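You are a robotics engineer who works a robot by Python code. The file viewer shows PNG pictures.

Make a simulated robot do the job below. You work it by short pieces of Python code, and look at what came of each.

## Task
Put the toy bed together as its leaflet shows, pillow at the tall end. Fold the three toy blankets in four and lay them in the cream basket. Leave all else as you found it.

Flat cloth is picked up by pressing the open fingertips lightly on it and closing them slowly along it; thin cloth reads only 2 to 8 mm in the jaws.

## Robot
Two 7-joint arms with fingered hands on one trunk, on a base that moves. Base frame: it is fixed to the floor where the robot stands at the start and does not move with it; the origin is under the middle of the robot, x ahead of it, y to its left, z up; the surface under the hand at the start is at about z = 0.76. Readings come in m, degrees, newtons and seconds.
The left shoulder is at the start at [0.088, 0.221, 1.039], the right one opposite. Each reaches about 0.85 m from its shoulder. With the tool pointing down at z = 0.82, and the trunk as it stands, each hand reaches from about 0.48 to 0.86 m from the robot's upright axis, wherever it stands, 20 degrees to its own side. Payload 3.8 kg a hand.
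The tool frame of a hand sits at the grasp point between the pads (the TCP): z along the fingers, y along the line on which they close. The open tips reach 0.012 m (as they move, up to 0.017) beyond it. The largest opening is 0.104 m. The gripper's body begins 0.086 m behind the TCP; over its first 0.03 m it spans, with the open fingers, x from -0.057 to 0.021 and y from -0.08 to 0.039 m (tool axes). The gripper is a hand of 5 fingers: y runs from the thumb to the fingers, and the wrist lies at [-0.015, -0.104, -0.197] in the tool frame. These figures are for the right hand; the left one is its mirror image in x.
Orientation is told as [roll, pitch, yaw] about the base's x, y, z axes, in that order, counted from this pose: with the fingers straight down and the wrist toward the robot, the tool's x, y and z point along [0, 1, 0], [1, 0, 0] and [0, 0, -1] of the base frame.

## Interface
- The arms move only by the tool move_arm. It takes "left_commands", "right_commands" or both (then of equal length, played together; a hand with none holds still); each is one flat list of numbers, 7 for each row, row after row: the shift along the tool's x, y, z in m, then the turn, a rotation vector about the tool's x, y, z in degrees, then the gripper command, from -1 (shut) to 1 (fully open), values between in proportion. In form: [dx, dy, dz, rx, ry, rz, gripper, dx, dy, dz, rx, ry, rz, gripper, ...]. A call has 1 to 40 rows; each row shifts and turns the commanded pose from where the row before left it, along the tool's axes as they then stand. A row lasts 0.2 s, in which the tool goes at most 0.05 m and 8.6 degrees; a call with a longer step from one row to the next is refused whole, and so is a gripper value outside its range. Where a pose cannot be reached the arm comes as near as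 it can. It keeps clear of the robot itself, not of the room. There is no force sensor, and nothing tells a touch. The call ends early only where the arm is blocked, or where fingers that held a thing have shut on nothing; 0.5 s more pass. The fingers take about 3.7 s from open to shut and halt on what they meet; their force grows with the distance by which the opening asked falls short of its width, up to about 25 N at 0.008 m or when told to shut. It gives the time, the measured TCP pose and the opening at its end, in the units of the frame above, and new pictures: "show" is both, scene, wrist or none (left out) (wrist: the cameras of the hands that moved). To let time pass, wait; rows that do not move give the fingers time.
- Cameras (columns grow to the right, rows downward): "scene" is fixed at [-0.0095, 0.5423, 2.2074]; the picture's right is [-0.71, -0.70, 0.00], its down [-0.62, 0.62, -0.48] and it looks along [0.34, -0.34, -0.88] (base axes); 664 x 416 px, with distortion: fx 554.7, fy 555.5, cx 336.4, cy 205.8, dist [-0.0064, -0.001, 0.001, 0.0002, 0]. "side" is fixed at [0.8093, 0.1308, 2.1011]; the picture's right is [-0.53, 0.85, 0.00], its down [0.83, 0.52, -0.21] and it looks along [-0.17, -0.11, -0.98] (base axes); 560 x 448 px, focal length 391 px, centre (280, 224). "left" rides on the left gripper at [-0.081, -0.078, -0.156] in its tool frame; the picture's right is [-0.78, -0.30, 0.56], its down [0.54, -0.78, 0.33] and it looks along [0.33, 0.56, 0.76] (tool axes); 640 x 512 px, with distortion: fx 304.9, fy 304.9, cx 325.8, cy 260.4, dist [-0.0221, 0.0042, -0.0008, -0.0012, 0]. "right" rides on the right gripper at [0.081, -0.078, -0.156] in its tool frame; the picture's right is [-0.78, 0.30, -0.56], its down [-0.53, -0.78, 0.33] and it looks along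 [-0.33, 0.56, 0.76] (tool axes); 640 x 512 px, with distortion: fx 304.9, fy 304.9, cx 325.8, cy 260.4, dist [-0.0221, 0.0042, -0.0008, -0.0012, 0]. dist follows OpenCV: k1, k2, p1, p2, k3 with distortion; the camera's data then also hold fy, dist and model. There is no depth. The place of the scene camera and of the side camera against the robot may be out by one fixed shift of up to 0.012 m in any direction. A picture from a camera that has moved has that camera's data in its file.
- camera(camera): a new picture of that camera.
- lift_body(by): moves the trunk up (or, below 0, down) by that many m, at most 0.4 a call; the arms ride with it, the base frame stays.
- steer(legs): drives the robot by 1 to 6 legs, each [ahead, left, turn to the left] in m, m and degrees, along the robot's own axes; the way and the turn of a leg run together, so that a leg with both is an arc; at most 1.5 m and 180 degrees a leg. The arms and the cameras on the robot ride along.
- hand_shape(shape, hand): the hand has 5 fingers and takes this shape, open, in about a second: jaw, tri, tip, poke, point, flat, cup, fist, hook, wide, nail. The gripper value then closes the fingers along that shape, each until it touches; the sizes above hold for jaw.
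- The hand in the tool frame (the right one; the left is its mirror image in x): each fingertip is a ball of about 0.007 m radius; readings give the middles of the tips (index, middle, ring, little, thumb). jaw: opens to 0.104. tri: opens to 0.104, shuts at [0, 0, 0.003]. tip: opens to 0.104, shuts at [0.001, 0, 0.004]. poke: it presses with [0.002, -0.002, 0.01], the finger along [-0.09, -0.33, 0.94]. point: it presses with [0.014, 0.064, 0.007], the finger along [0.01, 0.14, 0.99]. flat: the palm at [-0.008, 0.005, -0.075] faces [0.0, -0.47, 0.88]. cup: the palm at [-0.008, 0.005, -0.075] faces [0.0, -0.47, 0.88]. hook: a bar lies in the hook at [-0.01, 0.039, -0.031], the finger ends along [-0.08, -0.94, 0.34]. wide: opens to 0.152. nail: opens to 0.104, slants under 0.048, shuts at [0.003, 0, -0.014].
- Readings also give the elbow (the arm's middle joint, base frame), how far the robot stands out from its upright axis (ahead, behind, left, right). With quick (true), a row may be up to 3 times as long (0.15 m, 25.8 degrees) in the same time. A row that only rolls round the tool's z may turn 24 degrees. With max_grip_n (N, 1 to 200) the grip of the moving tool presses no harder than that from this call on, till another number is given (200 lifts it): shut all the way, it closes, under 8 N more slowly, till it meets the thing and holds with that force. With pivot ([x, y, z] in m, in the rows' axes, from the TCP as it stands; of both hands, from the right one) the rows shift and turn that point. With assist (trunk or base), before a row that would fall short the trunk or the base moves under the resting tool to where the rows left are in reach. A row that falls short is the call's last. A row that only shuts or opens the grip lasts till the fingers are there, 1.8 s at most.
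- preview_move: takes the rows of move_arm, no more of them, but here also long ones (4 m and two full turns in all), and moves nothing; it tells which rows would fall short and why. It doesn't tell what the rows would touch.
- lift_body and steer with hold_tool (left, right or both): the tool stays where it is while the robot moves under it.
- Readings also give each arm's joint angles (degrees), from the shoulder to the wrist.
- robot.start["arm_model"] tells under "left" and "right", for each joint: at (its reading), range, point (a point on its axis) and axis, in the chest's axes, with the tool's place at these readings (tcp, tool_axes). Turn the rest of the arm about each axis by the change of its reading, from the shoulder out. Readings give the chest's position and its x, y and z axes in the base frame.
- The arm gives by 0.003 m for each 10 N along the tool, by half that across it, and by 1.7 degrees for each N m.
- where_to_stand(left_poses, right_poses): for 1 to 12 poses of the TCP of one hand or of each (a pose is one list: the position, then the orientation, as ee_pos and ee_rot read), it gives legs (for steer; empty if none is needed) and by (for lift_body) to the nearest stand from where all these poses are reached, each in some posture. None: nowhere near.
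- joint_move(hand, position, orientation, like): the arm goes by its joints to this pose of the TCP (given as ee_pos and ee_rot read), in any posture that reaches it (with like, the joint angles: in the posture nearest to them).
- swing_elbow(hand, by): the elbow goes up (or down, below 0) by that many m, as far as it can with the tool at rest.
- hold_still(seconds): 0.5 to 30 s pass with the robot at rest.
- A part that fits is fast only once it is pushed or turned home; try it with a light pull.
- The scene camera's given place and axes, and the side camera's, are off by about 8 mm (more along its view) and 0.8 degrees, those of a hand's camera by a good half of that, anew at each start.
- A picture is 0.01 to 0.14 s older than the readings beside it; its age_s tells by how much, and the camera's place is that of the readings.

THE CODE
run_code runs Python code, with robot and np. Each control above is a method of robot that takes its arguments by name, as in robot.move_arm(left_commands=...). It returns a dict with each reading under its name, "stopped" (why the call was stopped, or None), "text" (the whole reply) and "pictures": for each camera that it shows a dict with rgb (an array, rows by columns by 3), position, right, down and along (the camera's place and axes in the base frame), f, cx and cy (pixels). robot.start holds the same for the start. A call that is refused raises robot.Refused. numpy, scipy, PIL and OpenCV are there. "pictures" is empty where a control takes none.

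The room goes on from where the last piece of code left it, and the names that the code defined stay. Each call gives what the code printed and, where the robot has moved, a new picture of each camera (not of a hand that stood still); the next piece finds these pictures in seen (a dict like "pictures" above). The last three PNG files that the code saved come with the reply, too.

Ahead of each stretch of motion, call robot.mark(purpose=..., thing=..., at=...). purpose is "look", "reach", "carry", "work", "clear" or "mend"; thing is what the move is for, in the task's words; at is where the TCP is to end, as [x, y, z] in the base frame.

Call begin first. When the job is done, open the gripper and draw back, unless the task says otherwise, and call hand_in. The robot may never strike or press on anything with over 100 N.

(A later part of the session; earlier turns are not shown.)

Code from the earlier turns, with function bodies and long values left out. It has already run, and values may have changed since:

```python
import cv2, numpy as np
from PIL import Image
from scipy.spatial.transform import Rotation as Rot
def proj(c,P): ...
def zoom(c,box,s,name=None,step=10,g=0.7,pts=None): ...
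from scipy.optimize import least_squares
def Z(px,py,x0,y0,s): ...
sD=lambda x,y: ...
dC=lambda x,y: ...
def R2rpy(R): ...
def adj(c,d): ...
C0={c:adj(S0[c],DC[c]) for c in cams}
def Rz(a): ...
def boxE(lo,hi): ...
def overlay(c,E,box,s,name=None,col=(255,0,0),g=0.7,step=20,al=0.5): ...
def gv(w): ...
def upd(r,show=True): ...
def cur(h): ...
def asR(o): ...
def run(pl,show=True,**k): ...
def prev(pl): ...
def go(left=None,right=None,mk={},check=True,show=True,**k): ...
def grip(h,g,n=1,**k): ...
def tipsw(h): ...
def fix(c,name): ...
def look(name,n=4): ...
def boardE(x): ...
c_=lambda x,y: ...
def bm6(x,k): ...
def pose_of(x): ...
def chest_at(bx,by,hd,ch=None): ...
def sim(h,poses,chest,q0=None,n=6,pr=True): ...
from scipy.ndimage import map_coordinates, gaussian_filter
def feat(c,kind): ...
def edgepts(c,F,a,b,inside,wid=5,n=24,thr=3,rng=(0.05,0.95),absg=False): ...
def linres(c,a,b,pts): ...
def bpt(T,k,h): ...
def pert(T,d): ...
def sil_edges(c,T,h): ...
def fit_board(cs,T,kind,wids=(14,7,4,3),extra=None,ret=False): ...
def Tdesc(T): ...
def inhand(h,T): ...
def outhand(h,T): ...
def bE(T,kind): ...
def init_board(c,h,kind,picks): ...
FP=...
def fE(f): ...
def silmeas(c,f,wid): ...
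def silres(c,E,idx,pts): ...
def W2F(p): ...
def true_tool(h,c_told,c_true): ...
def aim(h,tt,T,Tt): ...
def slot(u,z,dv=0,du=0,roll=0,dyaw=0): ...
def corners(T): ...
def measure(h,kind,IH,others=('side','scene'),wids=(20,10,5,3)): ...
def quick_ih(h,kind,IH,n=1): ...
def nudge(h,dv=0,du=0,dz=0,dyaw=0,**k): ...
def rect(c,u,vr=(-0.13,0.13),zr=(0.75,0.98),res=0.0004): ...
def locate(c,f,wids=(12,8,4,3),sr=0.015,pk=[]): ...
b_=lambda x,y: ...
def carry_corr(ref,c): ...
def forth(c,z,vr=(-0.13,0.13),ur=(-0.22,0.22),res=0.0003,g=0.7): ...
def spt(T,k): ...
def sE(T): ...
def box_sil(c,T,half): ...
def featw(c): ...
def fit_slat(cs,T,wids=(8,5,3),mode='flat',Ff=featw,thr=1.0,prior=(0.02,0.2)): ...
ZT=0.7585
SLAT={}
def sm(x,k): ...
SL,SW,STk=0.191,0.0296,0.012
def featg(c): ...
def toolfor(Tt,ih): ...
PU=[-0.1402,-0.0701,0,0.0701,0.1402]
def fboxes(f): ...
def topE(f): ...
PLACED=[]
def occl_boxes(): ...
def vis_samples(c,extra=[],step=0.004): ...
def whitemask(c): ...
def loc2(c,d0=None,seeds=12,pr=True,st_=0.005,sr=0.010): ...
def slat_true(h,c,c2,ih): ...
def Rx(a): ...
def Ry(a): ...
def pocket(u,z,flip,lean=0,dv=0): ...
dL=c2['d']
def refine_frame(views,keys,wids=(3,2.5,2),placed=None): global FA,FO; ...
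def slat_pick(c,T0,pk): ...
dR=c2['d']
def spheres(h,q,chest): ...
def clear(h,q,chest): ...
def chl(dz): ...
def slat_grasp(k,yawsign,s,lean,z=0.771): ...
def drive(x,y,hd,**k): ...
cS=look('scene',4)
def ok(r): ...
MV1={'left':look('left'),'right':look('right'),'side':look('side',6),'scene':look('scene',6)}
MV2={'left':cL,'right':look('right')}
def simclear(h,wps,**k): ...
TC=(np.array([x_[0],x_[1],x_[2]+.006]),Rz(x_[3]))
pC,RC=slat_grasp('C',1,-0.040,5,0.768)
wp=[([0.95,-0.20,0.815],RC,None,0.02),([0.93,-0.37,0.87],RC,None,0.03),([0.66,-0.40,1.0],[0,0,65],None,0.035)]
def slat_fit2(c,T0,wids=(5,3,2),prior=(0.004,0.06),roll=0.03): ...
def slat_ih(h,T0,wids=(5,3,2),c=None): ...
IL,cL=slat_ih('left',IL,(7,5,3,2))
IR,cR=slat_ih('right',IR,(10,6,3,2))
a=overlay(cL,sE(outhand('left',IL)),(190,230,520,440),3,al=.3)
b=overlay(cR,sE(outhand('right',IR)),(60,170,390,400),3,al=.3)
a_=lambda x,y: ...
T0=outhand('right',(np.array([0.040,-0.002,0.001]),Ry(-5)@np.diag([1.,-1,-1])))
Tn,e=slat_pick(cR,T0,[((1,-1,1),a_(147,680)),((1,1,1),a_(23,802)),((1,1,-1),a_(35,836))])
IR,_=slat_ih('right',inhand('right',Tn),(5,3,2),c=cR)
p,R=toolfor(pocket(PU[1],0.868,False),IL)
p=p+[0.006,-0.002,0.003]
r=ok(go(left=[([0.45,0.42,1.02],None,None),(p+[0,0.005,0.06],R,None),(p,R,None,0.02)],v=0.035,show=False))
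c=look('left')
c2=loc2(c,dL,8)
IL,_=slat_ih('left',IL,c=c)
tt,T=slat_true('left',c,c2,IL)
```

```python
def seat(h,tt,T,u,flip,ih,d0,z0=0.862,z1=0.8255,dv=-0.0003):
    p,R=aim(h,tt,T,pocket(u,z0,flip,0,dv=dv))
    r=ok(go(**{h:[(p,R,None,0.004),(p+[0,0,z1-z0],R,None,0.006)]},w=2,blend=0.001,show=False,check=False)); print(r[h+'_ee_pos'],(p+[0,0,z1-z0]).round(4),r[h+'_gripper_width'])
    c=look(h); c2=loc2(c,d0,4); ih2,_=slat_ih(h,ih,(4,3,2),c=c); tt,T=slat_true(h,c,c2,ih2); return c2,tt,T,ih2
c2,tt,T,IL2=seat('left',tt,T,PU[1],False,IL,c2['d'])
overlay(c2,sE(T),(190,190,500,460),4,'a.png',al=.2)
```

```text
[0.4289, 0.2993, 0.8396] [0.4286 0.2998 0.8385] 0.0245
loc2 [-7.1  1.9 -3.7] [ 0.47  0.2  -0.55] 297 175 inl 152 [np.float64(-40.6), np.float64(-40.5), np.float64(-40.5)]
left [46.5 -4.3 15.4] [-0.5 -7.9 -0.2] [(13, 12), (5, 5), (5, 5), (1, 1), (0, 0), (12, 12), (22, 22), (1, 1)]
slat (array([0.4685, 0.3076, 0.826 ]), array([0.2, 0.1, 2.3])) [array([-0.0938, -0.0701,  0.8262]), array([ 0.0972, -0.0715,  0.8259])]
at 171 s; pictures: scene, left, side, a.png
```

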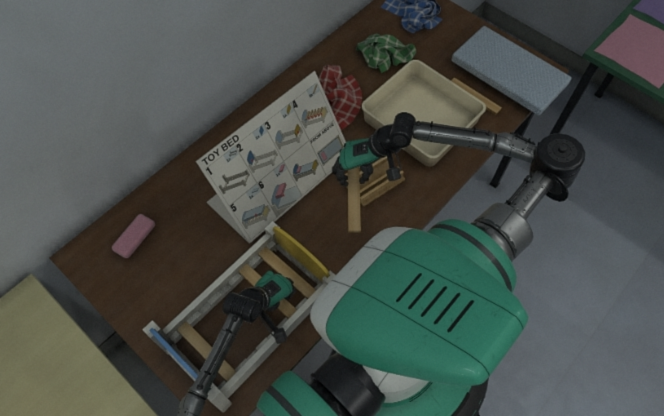

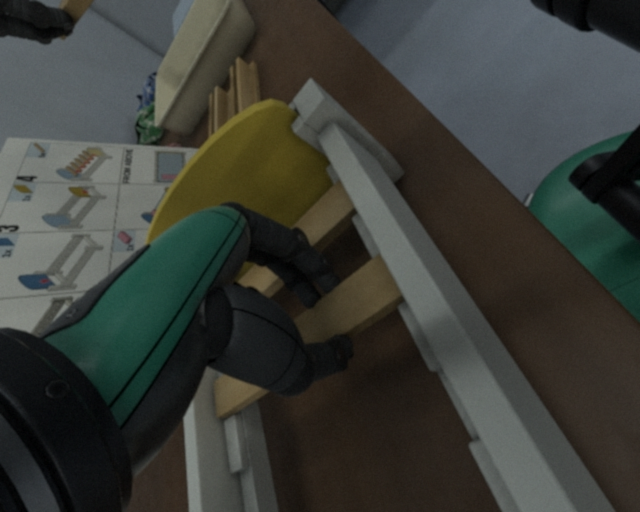

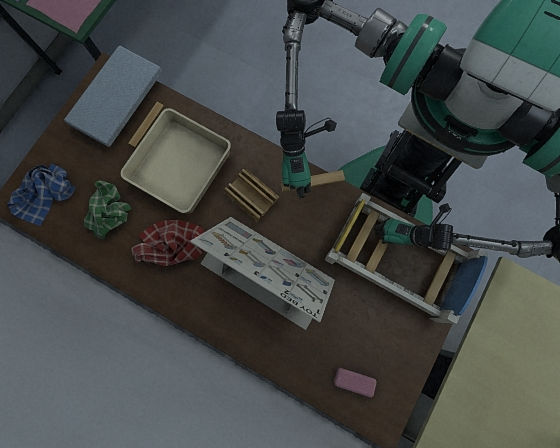

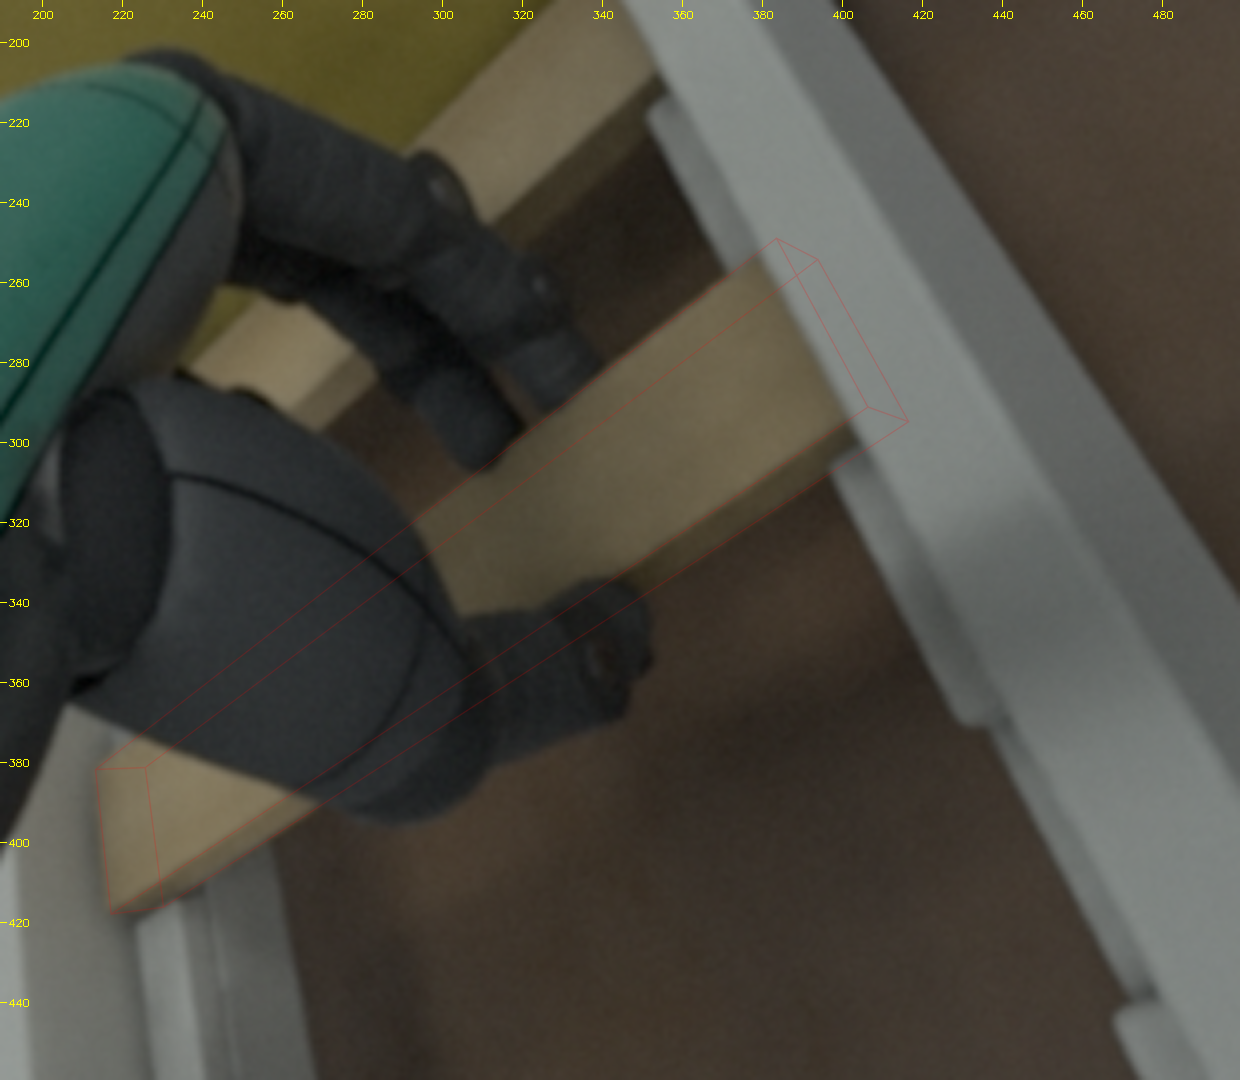

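```python
robot.mark(purpose='clear',thing='slat',at=[0.52,0.64,1.07])
p,R=cur('left')
r=go(left=[(p+[0,0.0005,-0.001],R,gv(0.039))],nmin=5,check=False,show=False); print(r['left_gripper_width'])
r=go(left=[(p-R[:,2]*0.035,R,None,0.02),(p+[0.04,0.08,0.15],[0,0,-85],None)],show=False)
c=look('left'); c2=loc2(c,dL,4); PLACED.append(PU[1])
overlay(c2,sE(pocket(PU[1],FP['lt']+.006,False)),(300,170,540,380),5,'a.png',al=.25)
```

```text
0.0378
7 rows: ['every row is in reach']
loc2 [-5.7  1.  -2.3] [ 0.37  0.36 -0.48] 473 329 inl 302 [np.float64(-73.0), np.float64(-73.0), np.float64(-72.9)]
at 175 s; pictures: scene, left, side, a.png
```

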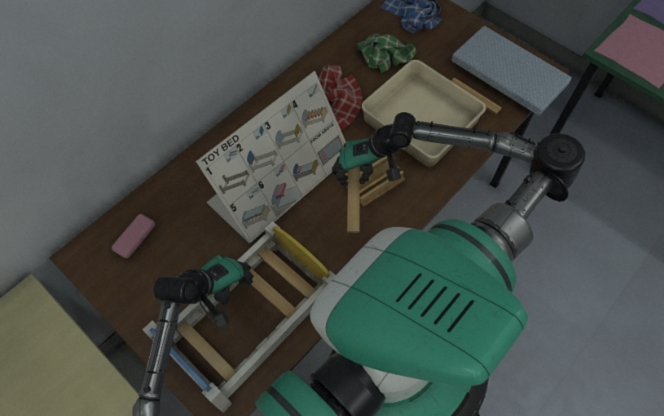

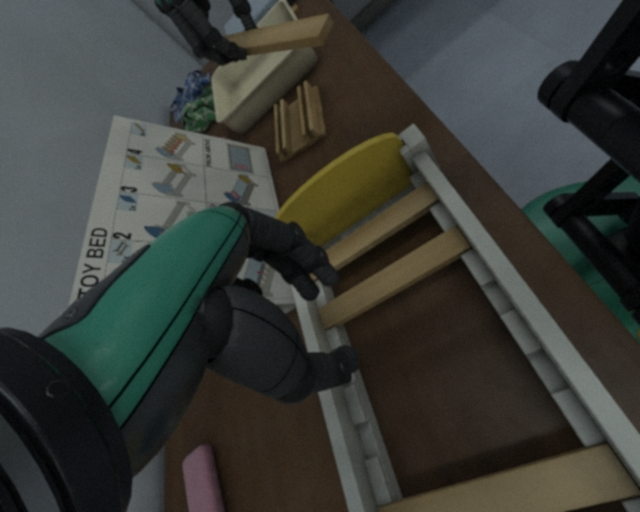

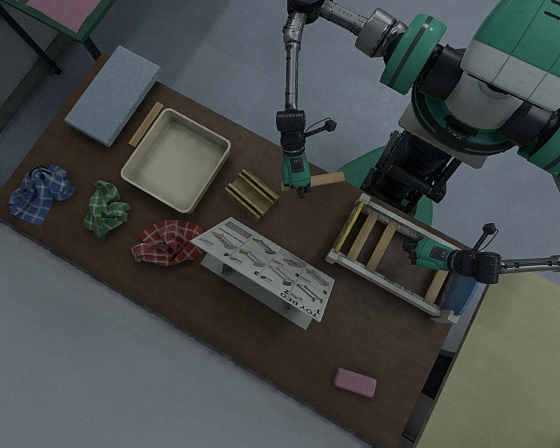

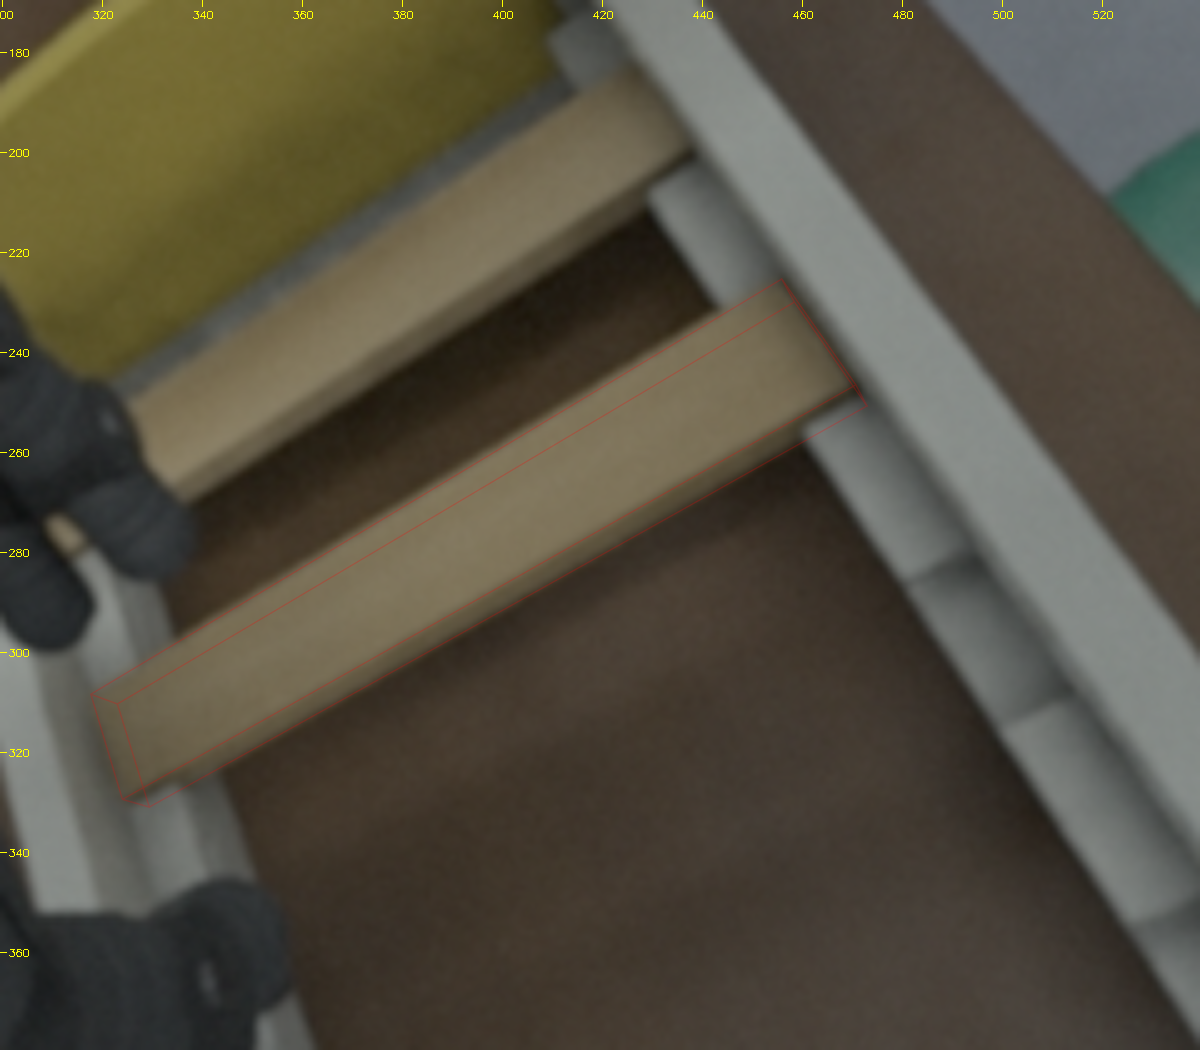

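```python
robot.mark(purpose='carry',thing='slat',at=[0.50,0.45,0.84])
p,R=toolfor(pocket(PU[3],0.868,True),IR); p=p+[-0.002,-0.002,0.008]; print(p,R2rpy(R))
r=ok(go(left=[([0.50,0.52,1.07],[0,0,-65],None),([0.52,0.64,1.08],[0,0,-45],gv(0.05))],right=[([0.495,0.14,0.985],[0,0,80],None,0.025),(p+[0,-0.03,0.075],R,None),(p,R,None,0.02)],v=0.035,show=False)); print(r['right_ee_pos'],r['right_elbow'],r['right_gripper_width'])
c=look('right'); c2=loc2(c,dR,8); IR,_=slat_ih('right',IR,c=c); tt,T=slat_true('right',c,c2,IR)
overlay(c2,np.r_[topE(FP),sE(T)],(40,110,450,480),3,'a.png',al=.2)
cD=look('side',6); overlay(cD,sE(T),(380,215,480,315),7,'b.png',al=.3)
```

```text
[0.49740875 0.45040067 0.87856332] [6.33062106e+00 2.24668761e-02 9.09787125e+01]
20 rows: ['every row is in reach']
[0.4963, 0.4503, 0.8764] [0.362, 0.066, 1.072] 0.0227
loc2 [ 0.8  1.1 -7.7] [-0.44 -0.21  0.24] 334 138 inl 119 [np.float64(-30.5), np.float64(-30.4), np.float64(-30.4)]
right [39.8 -3.1  6.3] [-0.4 -7.2 -1.1] [(22, 22), (10, 10), (0, 0), (2, 0), (14, 14), (0, 0), (27, 27)]
slat (array([0.4573, 0.4465, 0.8663]), array([   0.2,    1.2, -177.8])) [array([0.0926, 0.0676, 0.8682]), array([-0.0984,  0.0693,  0.8644])]
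at 179 s; pictures: scene, right, left, side, a.png, b.png
```

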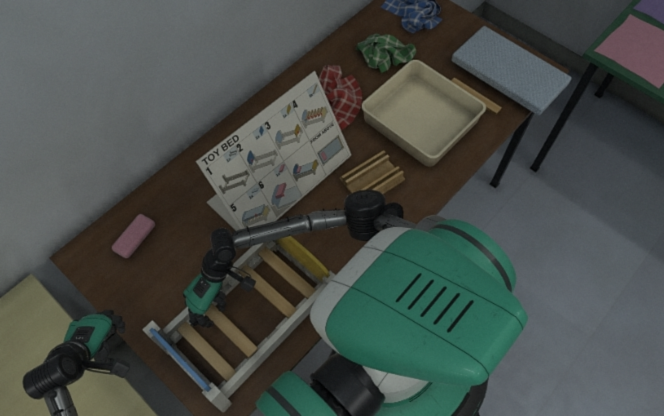

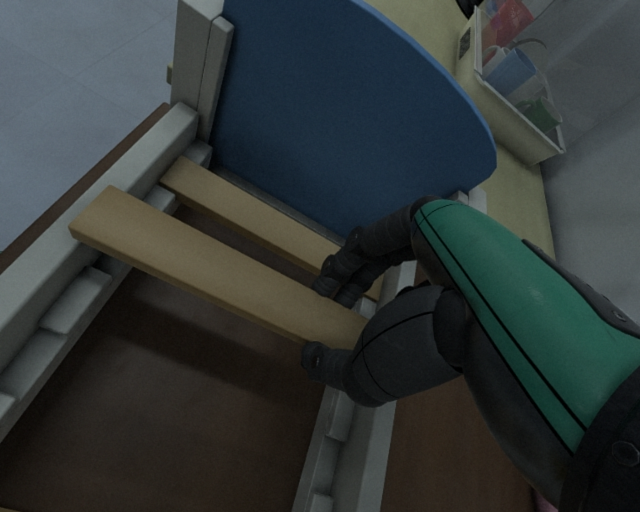

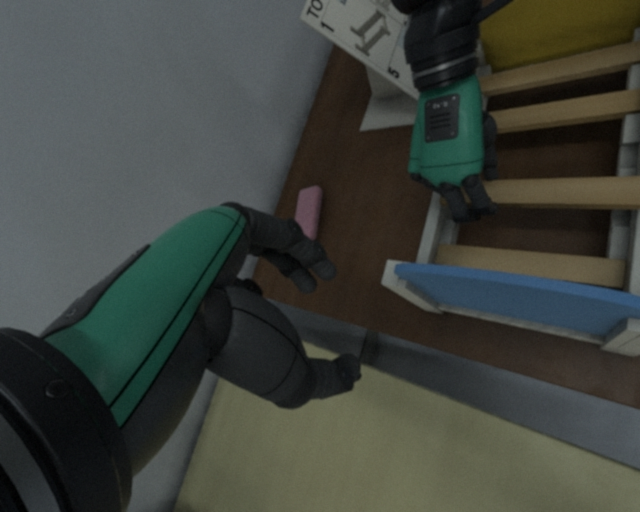

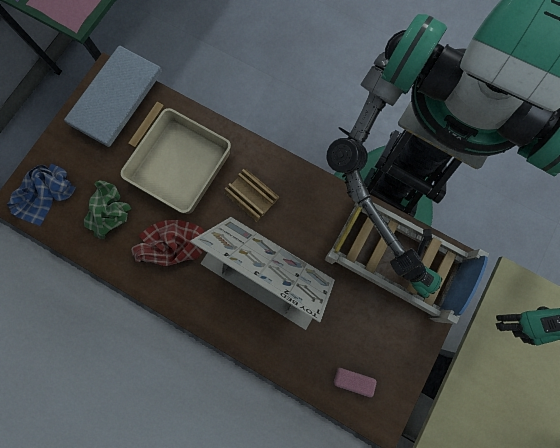

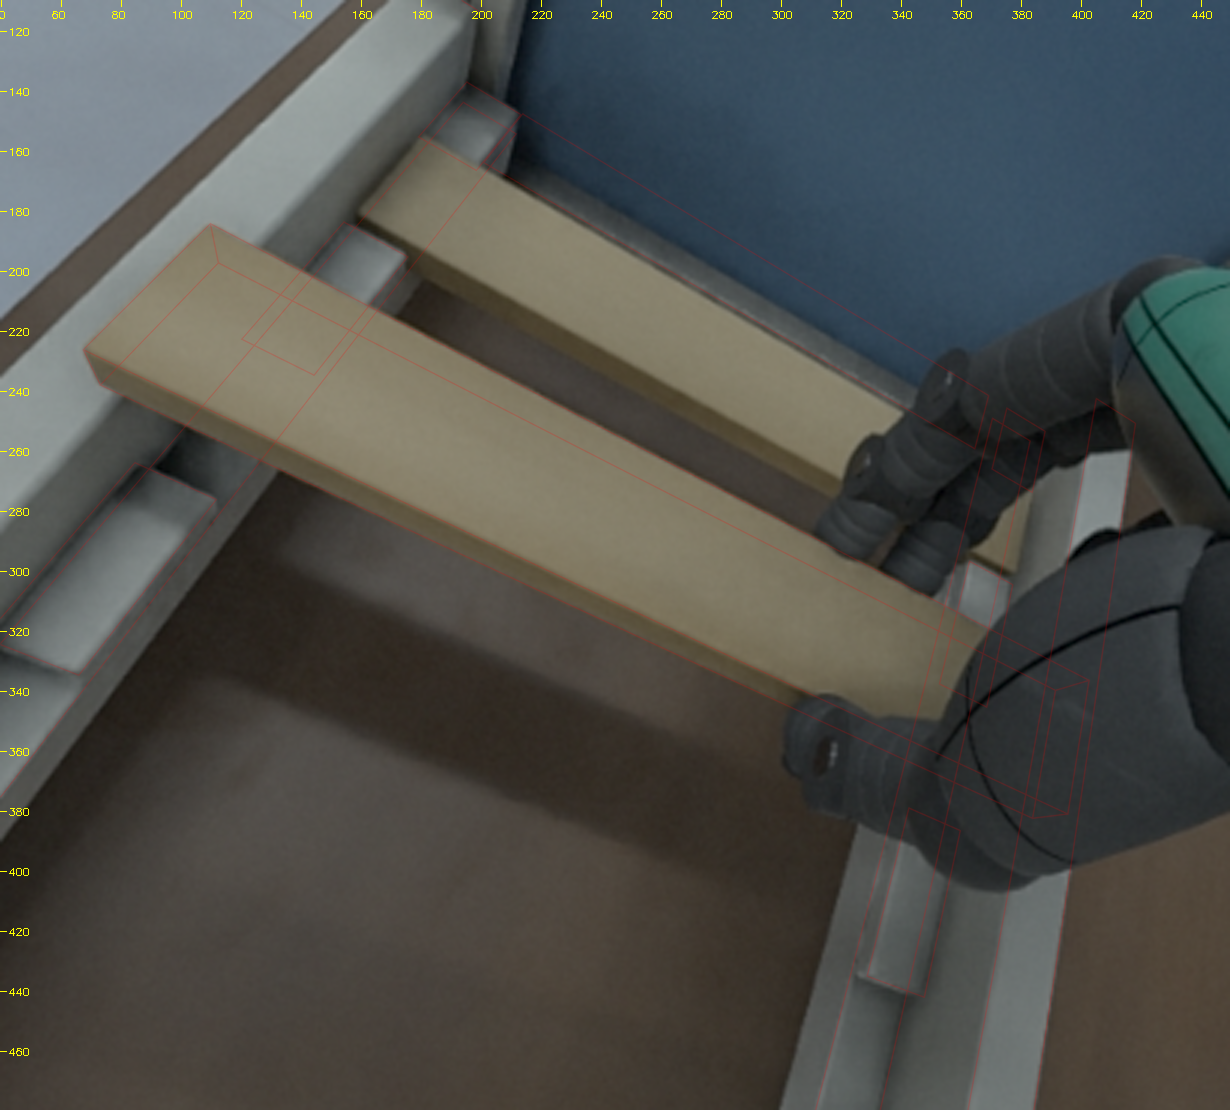

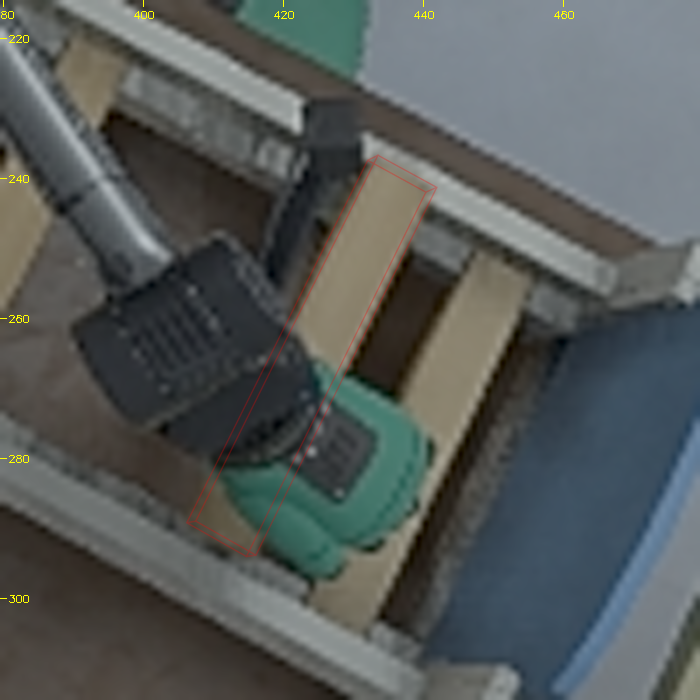

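```python
c2,tt,T,IR2=seat('right',tt,T,PU[3],True,IR,c2['d'],dv=0)
overlay(c2,sE(T),(50,150,400,420),3,'a.png',al=.2)
```

```text
[0.4991, 0.4527, 0.8355] [0.4991 0.4525 0.8348] 0.0227
loc2 [ 0.9  0.8 -7.6] [-0.47 -0.17  0.24] 270 113 inl 99 [np.float64(-26.2), np.float64(-26.1), np.float64(-26.0)]
right [40.  -3.1  5.9] [-0.5 -6.7 -1. ] [(16, 16), (3, 3), (0, 0), (0, 0), (23, 23), (0, 0), (27, 27)]
slat (array([0.4599, 0.448 , 0.8266]), array([  -0. ,   -0.4, -177.2])) [array([0.0953, 0.07  , 0.826 ]), array([-0.0957,  0.0697,  0.8272])]
at 181 s; pictures: scene, right, side, a.png
```

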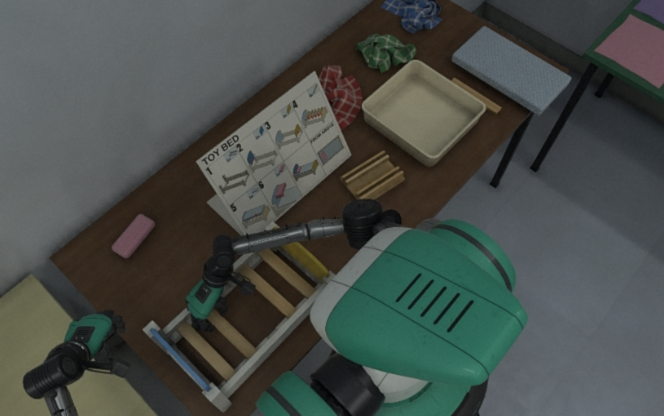

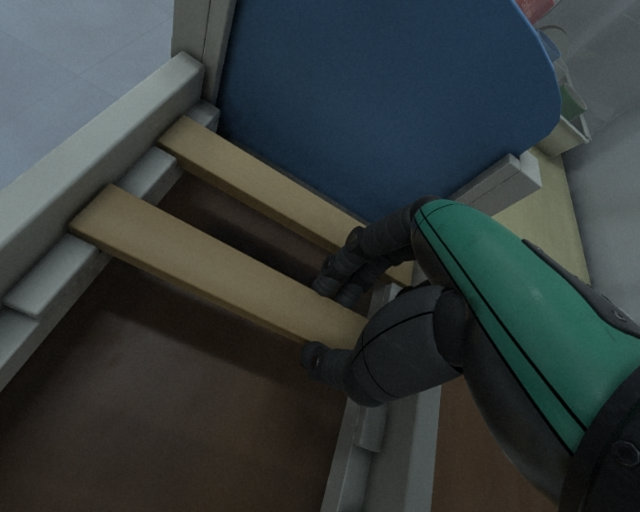

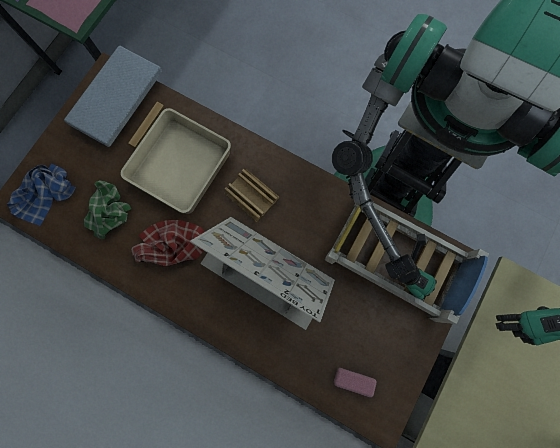

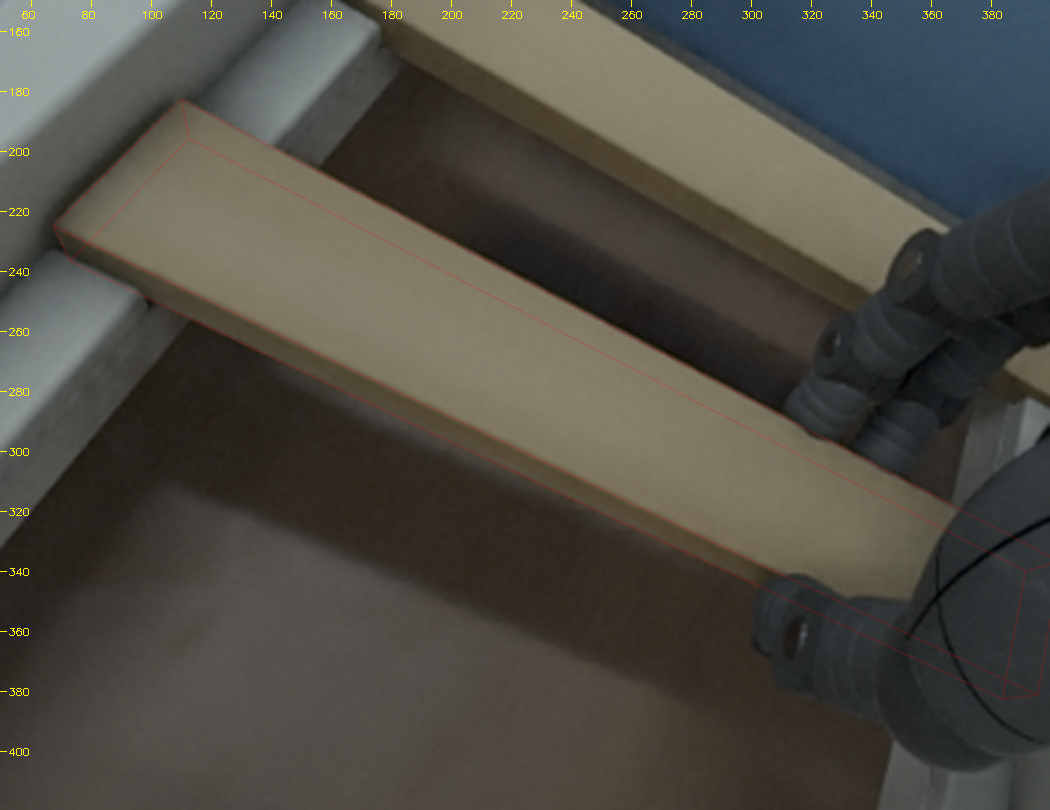

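```python
robot.mark(purpose='clear',thing='slat',at=[0.49,0.38,0.99])
p,R=cur('right')
r=go(right=[(p+[0,0,-0.001],R,gv(0.039))],nmin=5,check=False,show=False); print(r['right_gripper_width'])
r=go(right=[(p-R[:,2]*0.035,R,None,0.02),(p+[-0.01,-0.07,0.15],[0,0,93],gv(0.045))],show=False)
c=look('right'); c2=loc2(c,dR,4); PLACED.append(PU[3])
overlay(c2,sE(pocket(PU[3],FP['lt']+.006,False)),(100,170,400,420),3,'a.png',al=.25)
for by in(-0.22,-0.3):
    sim('right',[([.5,-.3,1.0],[0,0,93]),([.517,-.644,.9],[0,0,93.2]),([.517,-.644,.77],[0,0,93.2])],chest_at(0.09,by,0))
```

```text
0.0374
6 rows: ['every row is in reach']
loc2 [ 0.9  0.5 -7.1] [-0.34 -0.15  0.13] 457 276 inl 239 [np.float64(-61.5), np.float64(-61.4), np.float64(-61.3)]
right [ 0.5 -0.3  1. ] [ 0.  0. 93.] q [ 65.  50. -60. 111.  98. -74. -39.] err 0.0 0.0 elb [ 0.31 -0.65  1.13] wr [ 0.52 -0.4   1.2 ]
right [ 0.517 -0.644  0.9  ] [ 0.  0. 93.] q [ 50.  71. -53.  74. 116. -86. -99.] err 0.0 0.0 elb [ 0.21 -0.71  1.15] wr [ 0.54 -0.75  1.1 ]
right [ 0.517 -0.644  0.77 ] [ 0.  0. 93.] q [  42.   58.  -51.   56.  110.  -80. -111.] err 0.0 0.0 elb [ 0.24 -0.68  1.09] wr [ 0.54 -0.75  0.97]
right [ 0.5 -0.3  1. ] [ 0.  0. 93.] q [ 69.  37. -64. 107.  92. -72. -30.] err 0.0 0.0 elb [ 0.35 -0.68  1.12] wr [ 0.52 -0.4   1.2 ]
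right [ 0.517 -0.644  0.9  ] [ 0.  0. 93.] q [ 50.  71. -55.  87. 115. -78. -87.] err 0.0 0.0 elb [ 0.22 -0.79  1.15] wr [ 0.54 -0.75  1.1 ]
right [ 0.517 -0.644  0.77 ] [ 0.  0. 93.] q [ 39.  59. -53.  72. 109. -72. -99.] err 0.0 0.0 elb [ 0.23 -0.76  1.09] wr [ 0.54 -0.75  0.97]
at 185 s; pictures: scene, right, side, a.png
```

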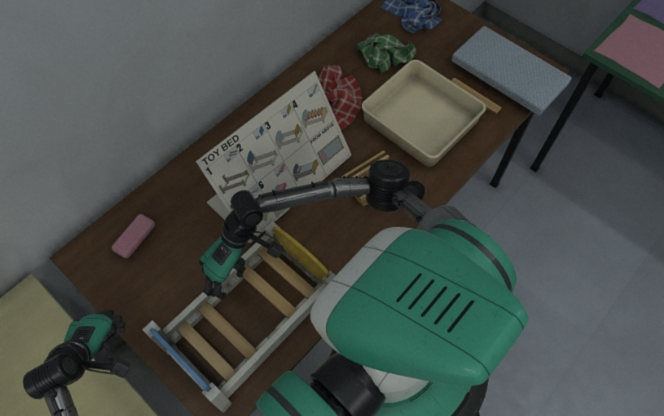

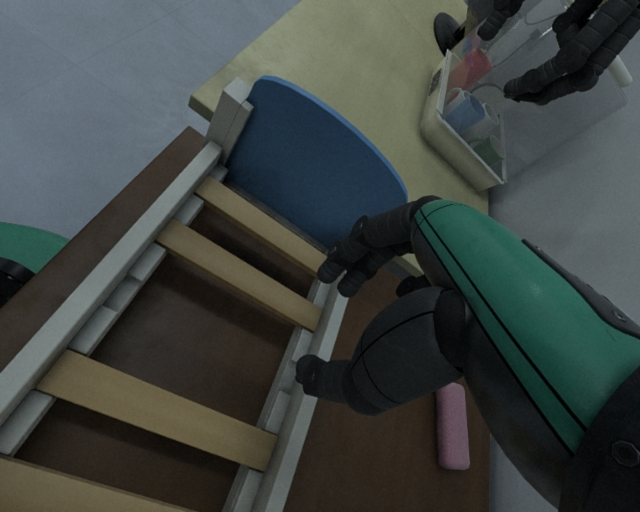

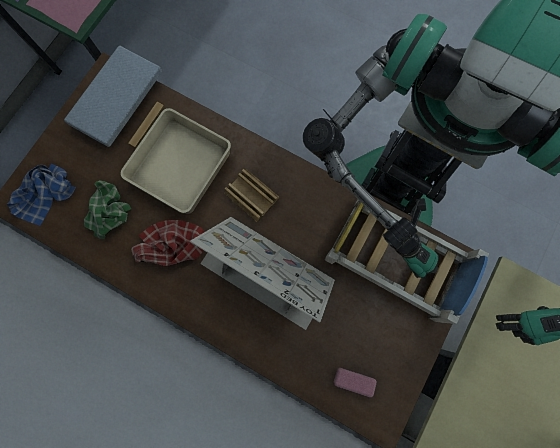

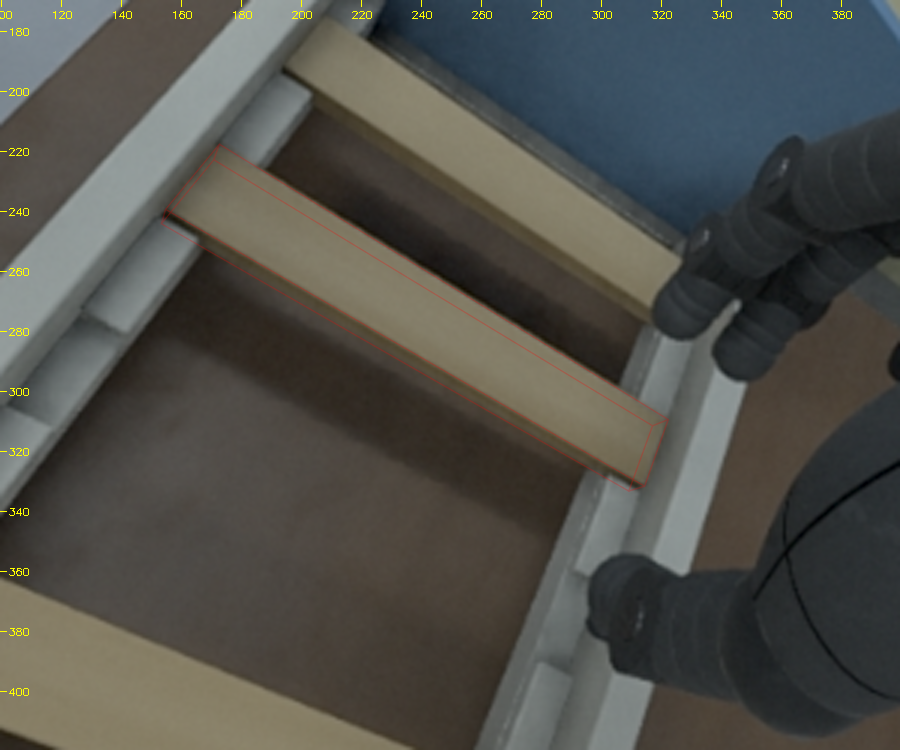

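```python
zoom(MV1['right'],(0,170,400,512),3,'a.png',step=20); zoom(MV1['left'],(280,0,560,200),4,'b.png',step=20)
```

```text
at 185 s; pictures: a.png, b.png
```

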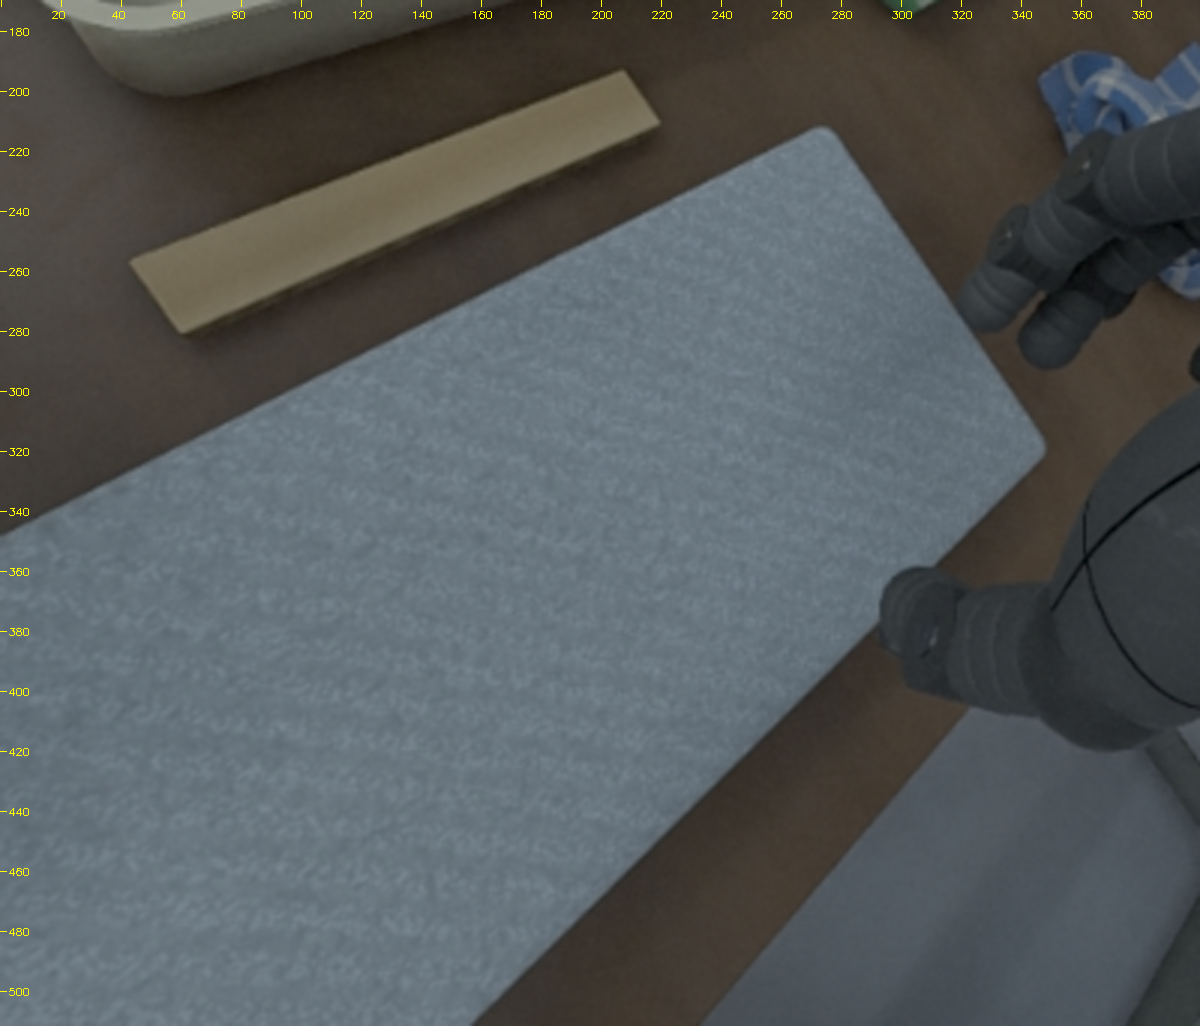

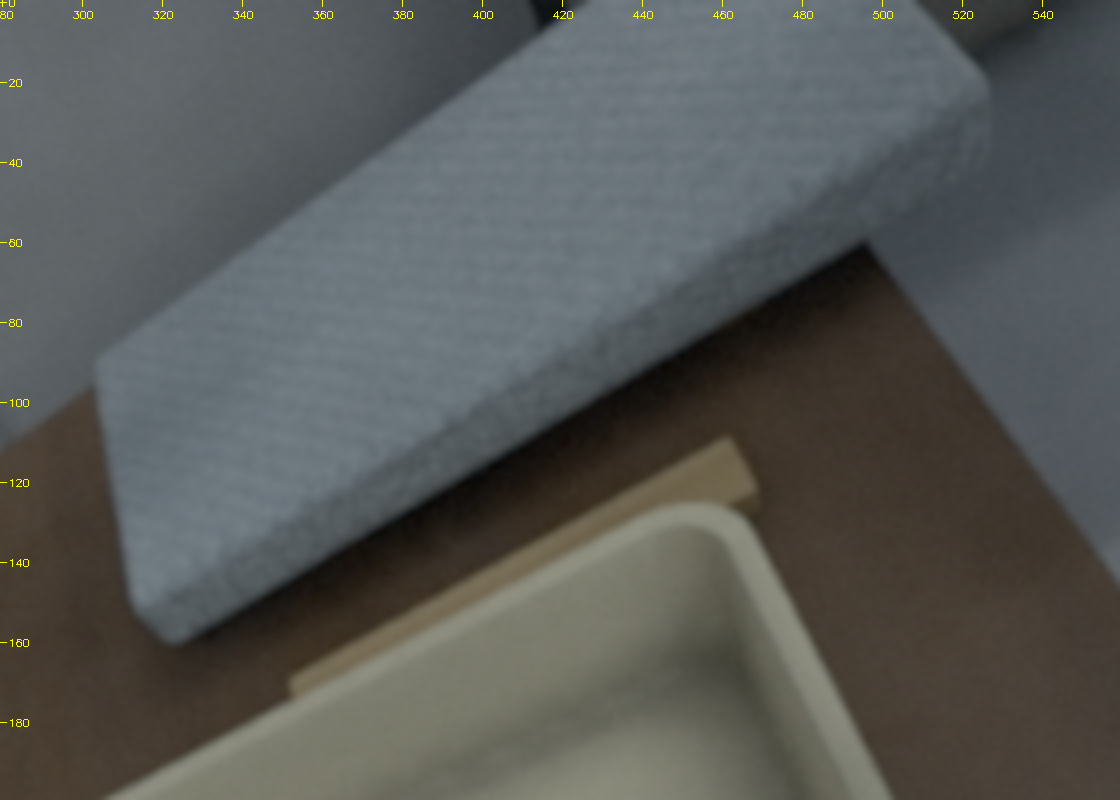

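```python
def bxpt(T,half,k): return T[0]+T[1]@(np.array(k)*half)
def fit_box(cs,T,half,Ff,wids=(8,5,3),mode='flat',fitdims=False,rr=0.006,thr=1.0,prior=(0.03,0.3),zb=None,masks=None):
    Fs=[Ff(c) for c in cs]; half=np.array(half,float)
    for wid in wids:
        M=[]
        for j,(c,F) in enumerate(zip(cs,Fs)):
            k=1 if c['f']<310 else 0.5
            for a,b in box_sil(c,T,half):
                n=30 if a[0]!=b[0] else 20 if a[1]!=b[1] else 4
                p=edgepts(c,F,bxpt(T,half-rr*.3,a),bxpt(T,half-rr*.3,b),T[0],max(wid*k,1.5),n,thr,(0.25,0.75) if n<10 else (.06,.94))
                if masks is not None and masks[j] is not None and len(p): p=p[~masks[j][p[:,1].astype(int),p[:,0].astype(int)]]
                M.append((c,a,b,p))
        def un(x):
            h=half+(x[-3:] if fitdims else 0); D=np.array([x[0],x[1],h[2]-half[2],0,0,x[2]]) if mode=='flat' else x[:6]
            return pert(T,D),h,D
        def edge_r(c,a,b,p,T2_,h):
            if not len(p): return np.zeros(0)
            A,B=bxpt(T2_,h-rr,a),bxpt(T2_,h-rr,b); n=np.cross(A-c['position'],B-c['position']); n/=np.linalg.norm(n)
            if n@(T2_[0]-A)>0: n=-n
            return linres(c,A+n*rr,B+n*rr,p)
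        def r(x):
            T2_,h,D=un(x); return np.concatenate([edge_r(c,a,b,p,T2_,h) for c,a,b,p in M]+[D[:3]/prior[0],D[3:]/prior[1]])
        s=least_squares(r,np.zeros((3 if mode=='flat' else 6)+(3 if fitdims else 0)),loss='cauchy',f_scale=max(0.6,wid/5),x_scale=0.01); T,half,_=un(s.x)
    return T,half,[(len(p),int((np.abs(edge_r(c,a,b,p,T,half))<1).sum())) for c,a,b,p in M]
def xE(T,half): return np.array([[T[0]+T[1]@a,T[0]+T[1]@b] for a,b in boxE(-half,half)])
fblue=lambda c:feat(c,'blue')
MH=np.array([.175,.092,.025]); TM=(np.array([0.492,-0.795,ZT+MH[2]]),Rz(2.7))
TM,MH,info=fit_box([MV1['side'],C0['side'],cS,MV1['scene']][:2]+[look('scene',6)],TM,MH,fblue,(14,8,4,3),fitdims=True); print(Tdesc(TM),MH*2,info)
T_,h_,info=fit_box([MV1['right'],MV1['left'],MV2['right'],MV1['side']],TM,MH,fblue,(10,6,4),fitdims=True); print(Tdesc(T_),h_*2,info)
a=overlay(MV1['left'],xE(TM,MH),(280,0,560,200),3,al=.3); b=overlay(C0['side'],xE(TM,MH),(50,35,170,155),5,al=.3); Image.fromarray(np.hstack([a,b])).save('a.png')
```

```text
(array([ 0.494 , -0.7939,  0.7918]), array([0. , 0. , 2.8])) [0.34216143 0.16451247 0.06653804] [(30, 30), (29, 29), (20, 20), (20, 20), (2, 2), (4, 4), (30, 30), (29, 29), (20, 20), (20, 20), (3, 3), (4, 4), (30, 30), (30, 30), (20, 20), (20, 20), (4, 4), (4, 4)]
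(array([ 0.4946, -0.8032,  0.7891]), array([0. , 0. , 2.8])) [0.34853851 0.15389588 0.06123672] [(25, 23), (0, 0), (0, 0), (20, 20), (22, 22), (28, 27), (0, 0), (20, 0), (1, 1), (0, 0), (24, 24), (0, 0), (0, 0), (20, 20), (30, 30), (30, 30), (20, 20), (20, 20), (2, 1), (4, 4)]
at 185 s; pictures: a.png
```

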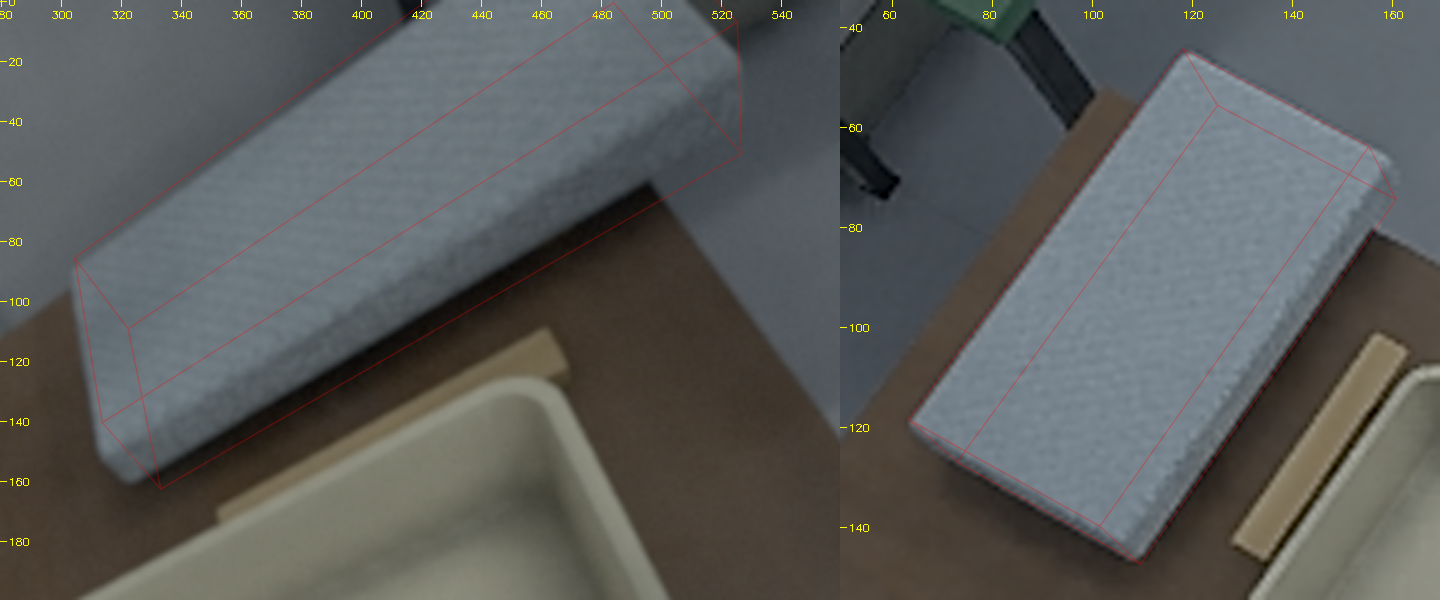

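```python
rr_=lambda x,y:Z(x,y,0,170,3); ll_=lambda x,y:Z(x,y,280,0,4)
TE=SLAT['E']
pkS=[(0,(1,1,1),rr_(625,69)),(0,(1,-1,1),rr_(661,123)),(0,(-1,1,1),rr_(128,262)),(0,(-1,-1,1),rr_(181,335)),(1,(-1,-1,1),ll_(732,434)),(1,(-1,1,1),ll_(760,487)),(1,(1,-1,1),ll_(290,678))]
pkM=[(0,(1,1,1),rr_(829,121)),(0,(1,-1,1),rr_(1052,450)),(1,(1,-1,1),ll_(93,360)),(1,(1,1,1),ll_(132,606)),(1,(1,1,0),ll_(172,650)),(1,(-1,1,1),ll_(992,85)),(1,(-1,1,0),ll_(985,180)),
 (2,(1,-1,1),dC(381,540)),(2,(-1,-1,1),dC(718,88)),(2,(-1,1,1),dC(964,216)),(2,(1,1,0),dC(660,708)),(3,(1,-1,1),sD(987,150)),(3,(-1,-1,1),sD(1514,464))]
def mpt(x,k): return np.array([x[0],x[1],x[5] if k[2] else x[6]])+Rz(x[2])@[k[0]*x[3]/2,k[1]*x[4]/2,0]
def r_(x):
    cs=[adj(MV1['right'],x[7:13]),adj(MV1['left'],x[13:19]),C0['side'],C0['scene']]
    out=[(proj(cs[j],spt(TE,k))[0]-uv)*1.5 for j,k,uv in pkS]+[(proj(cs[j],mpt(x,k))[0]-uv)*(1.5 if j>1 else 0.7) for j,k,uv in pkM]
    return np.concatenate(out+[x[7:10]/.005,x[10:13]/.01,x[13:16]/.005,x[16:19]/.01])
s=least_squares(r_,np.r_[.494,-.79,2.8,.35,.185,.81,.77,np.zeros(12)],x_scale='jac'); print(s.x[:7].round(4),(s.x[7:]*1000).round(1),s.fun.round(1))
zoom(MV2['right'],(0,150,330,400),4,'a.png',step=20,g=0.55); zoom(look('scene',8),(440,15,590,135),9,'b.png',g=0.55)
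```

```text
[ 0.4934 -0.7915  2.4457  0.349   0.1822  0.8145  0.7788] [ 1.3 -3.9 -4.6 -8.  -0.3  6.3 -0.2 -1.9 -0.5  0.3  8.2 -5.9] [-0.3  0.1  0.3  0.   0.   0.1  0.1  0.2 -1.1  0.4 -0.7 -0.7  0.5  0.1
  0.4 -0.3 -0.6 -0.4  0.1  0.1  0.2 -0.2  0.6  0.4  0.3 -0.   1.8  0.1
 -0.6 -0.4 -0.8  0.5 -1.1  1.1 -1.  -0.6  0.1 -0.  -0.6  0.   0.3 -0.8
 -0.9 -0.8 -0.   0.6 -0.  -0.4 -0.1  0.   0.8 -0.6]
at 185 s; pictures: a.png, b.png
```

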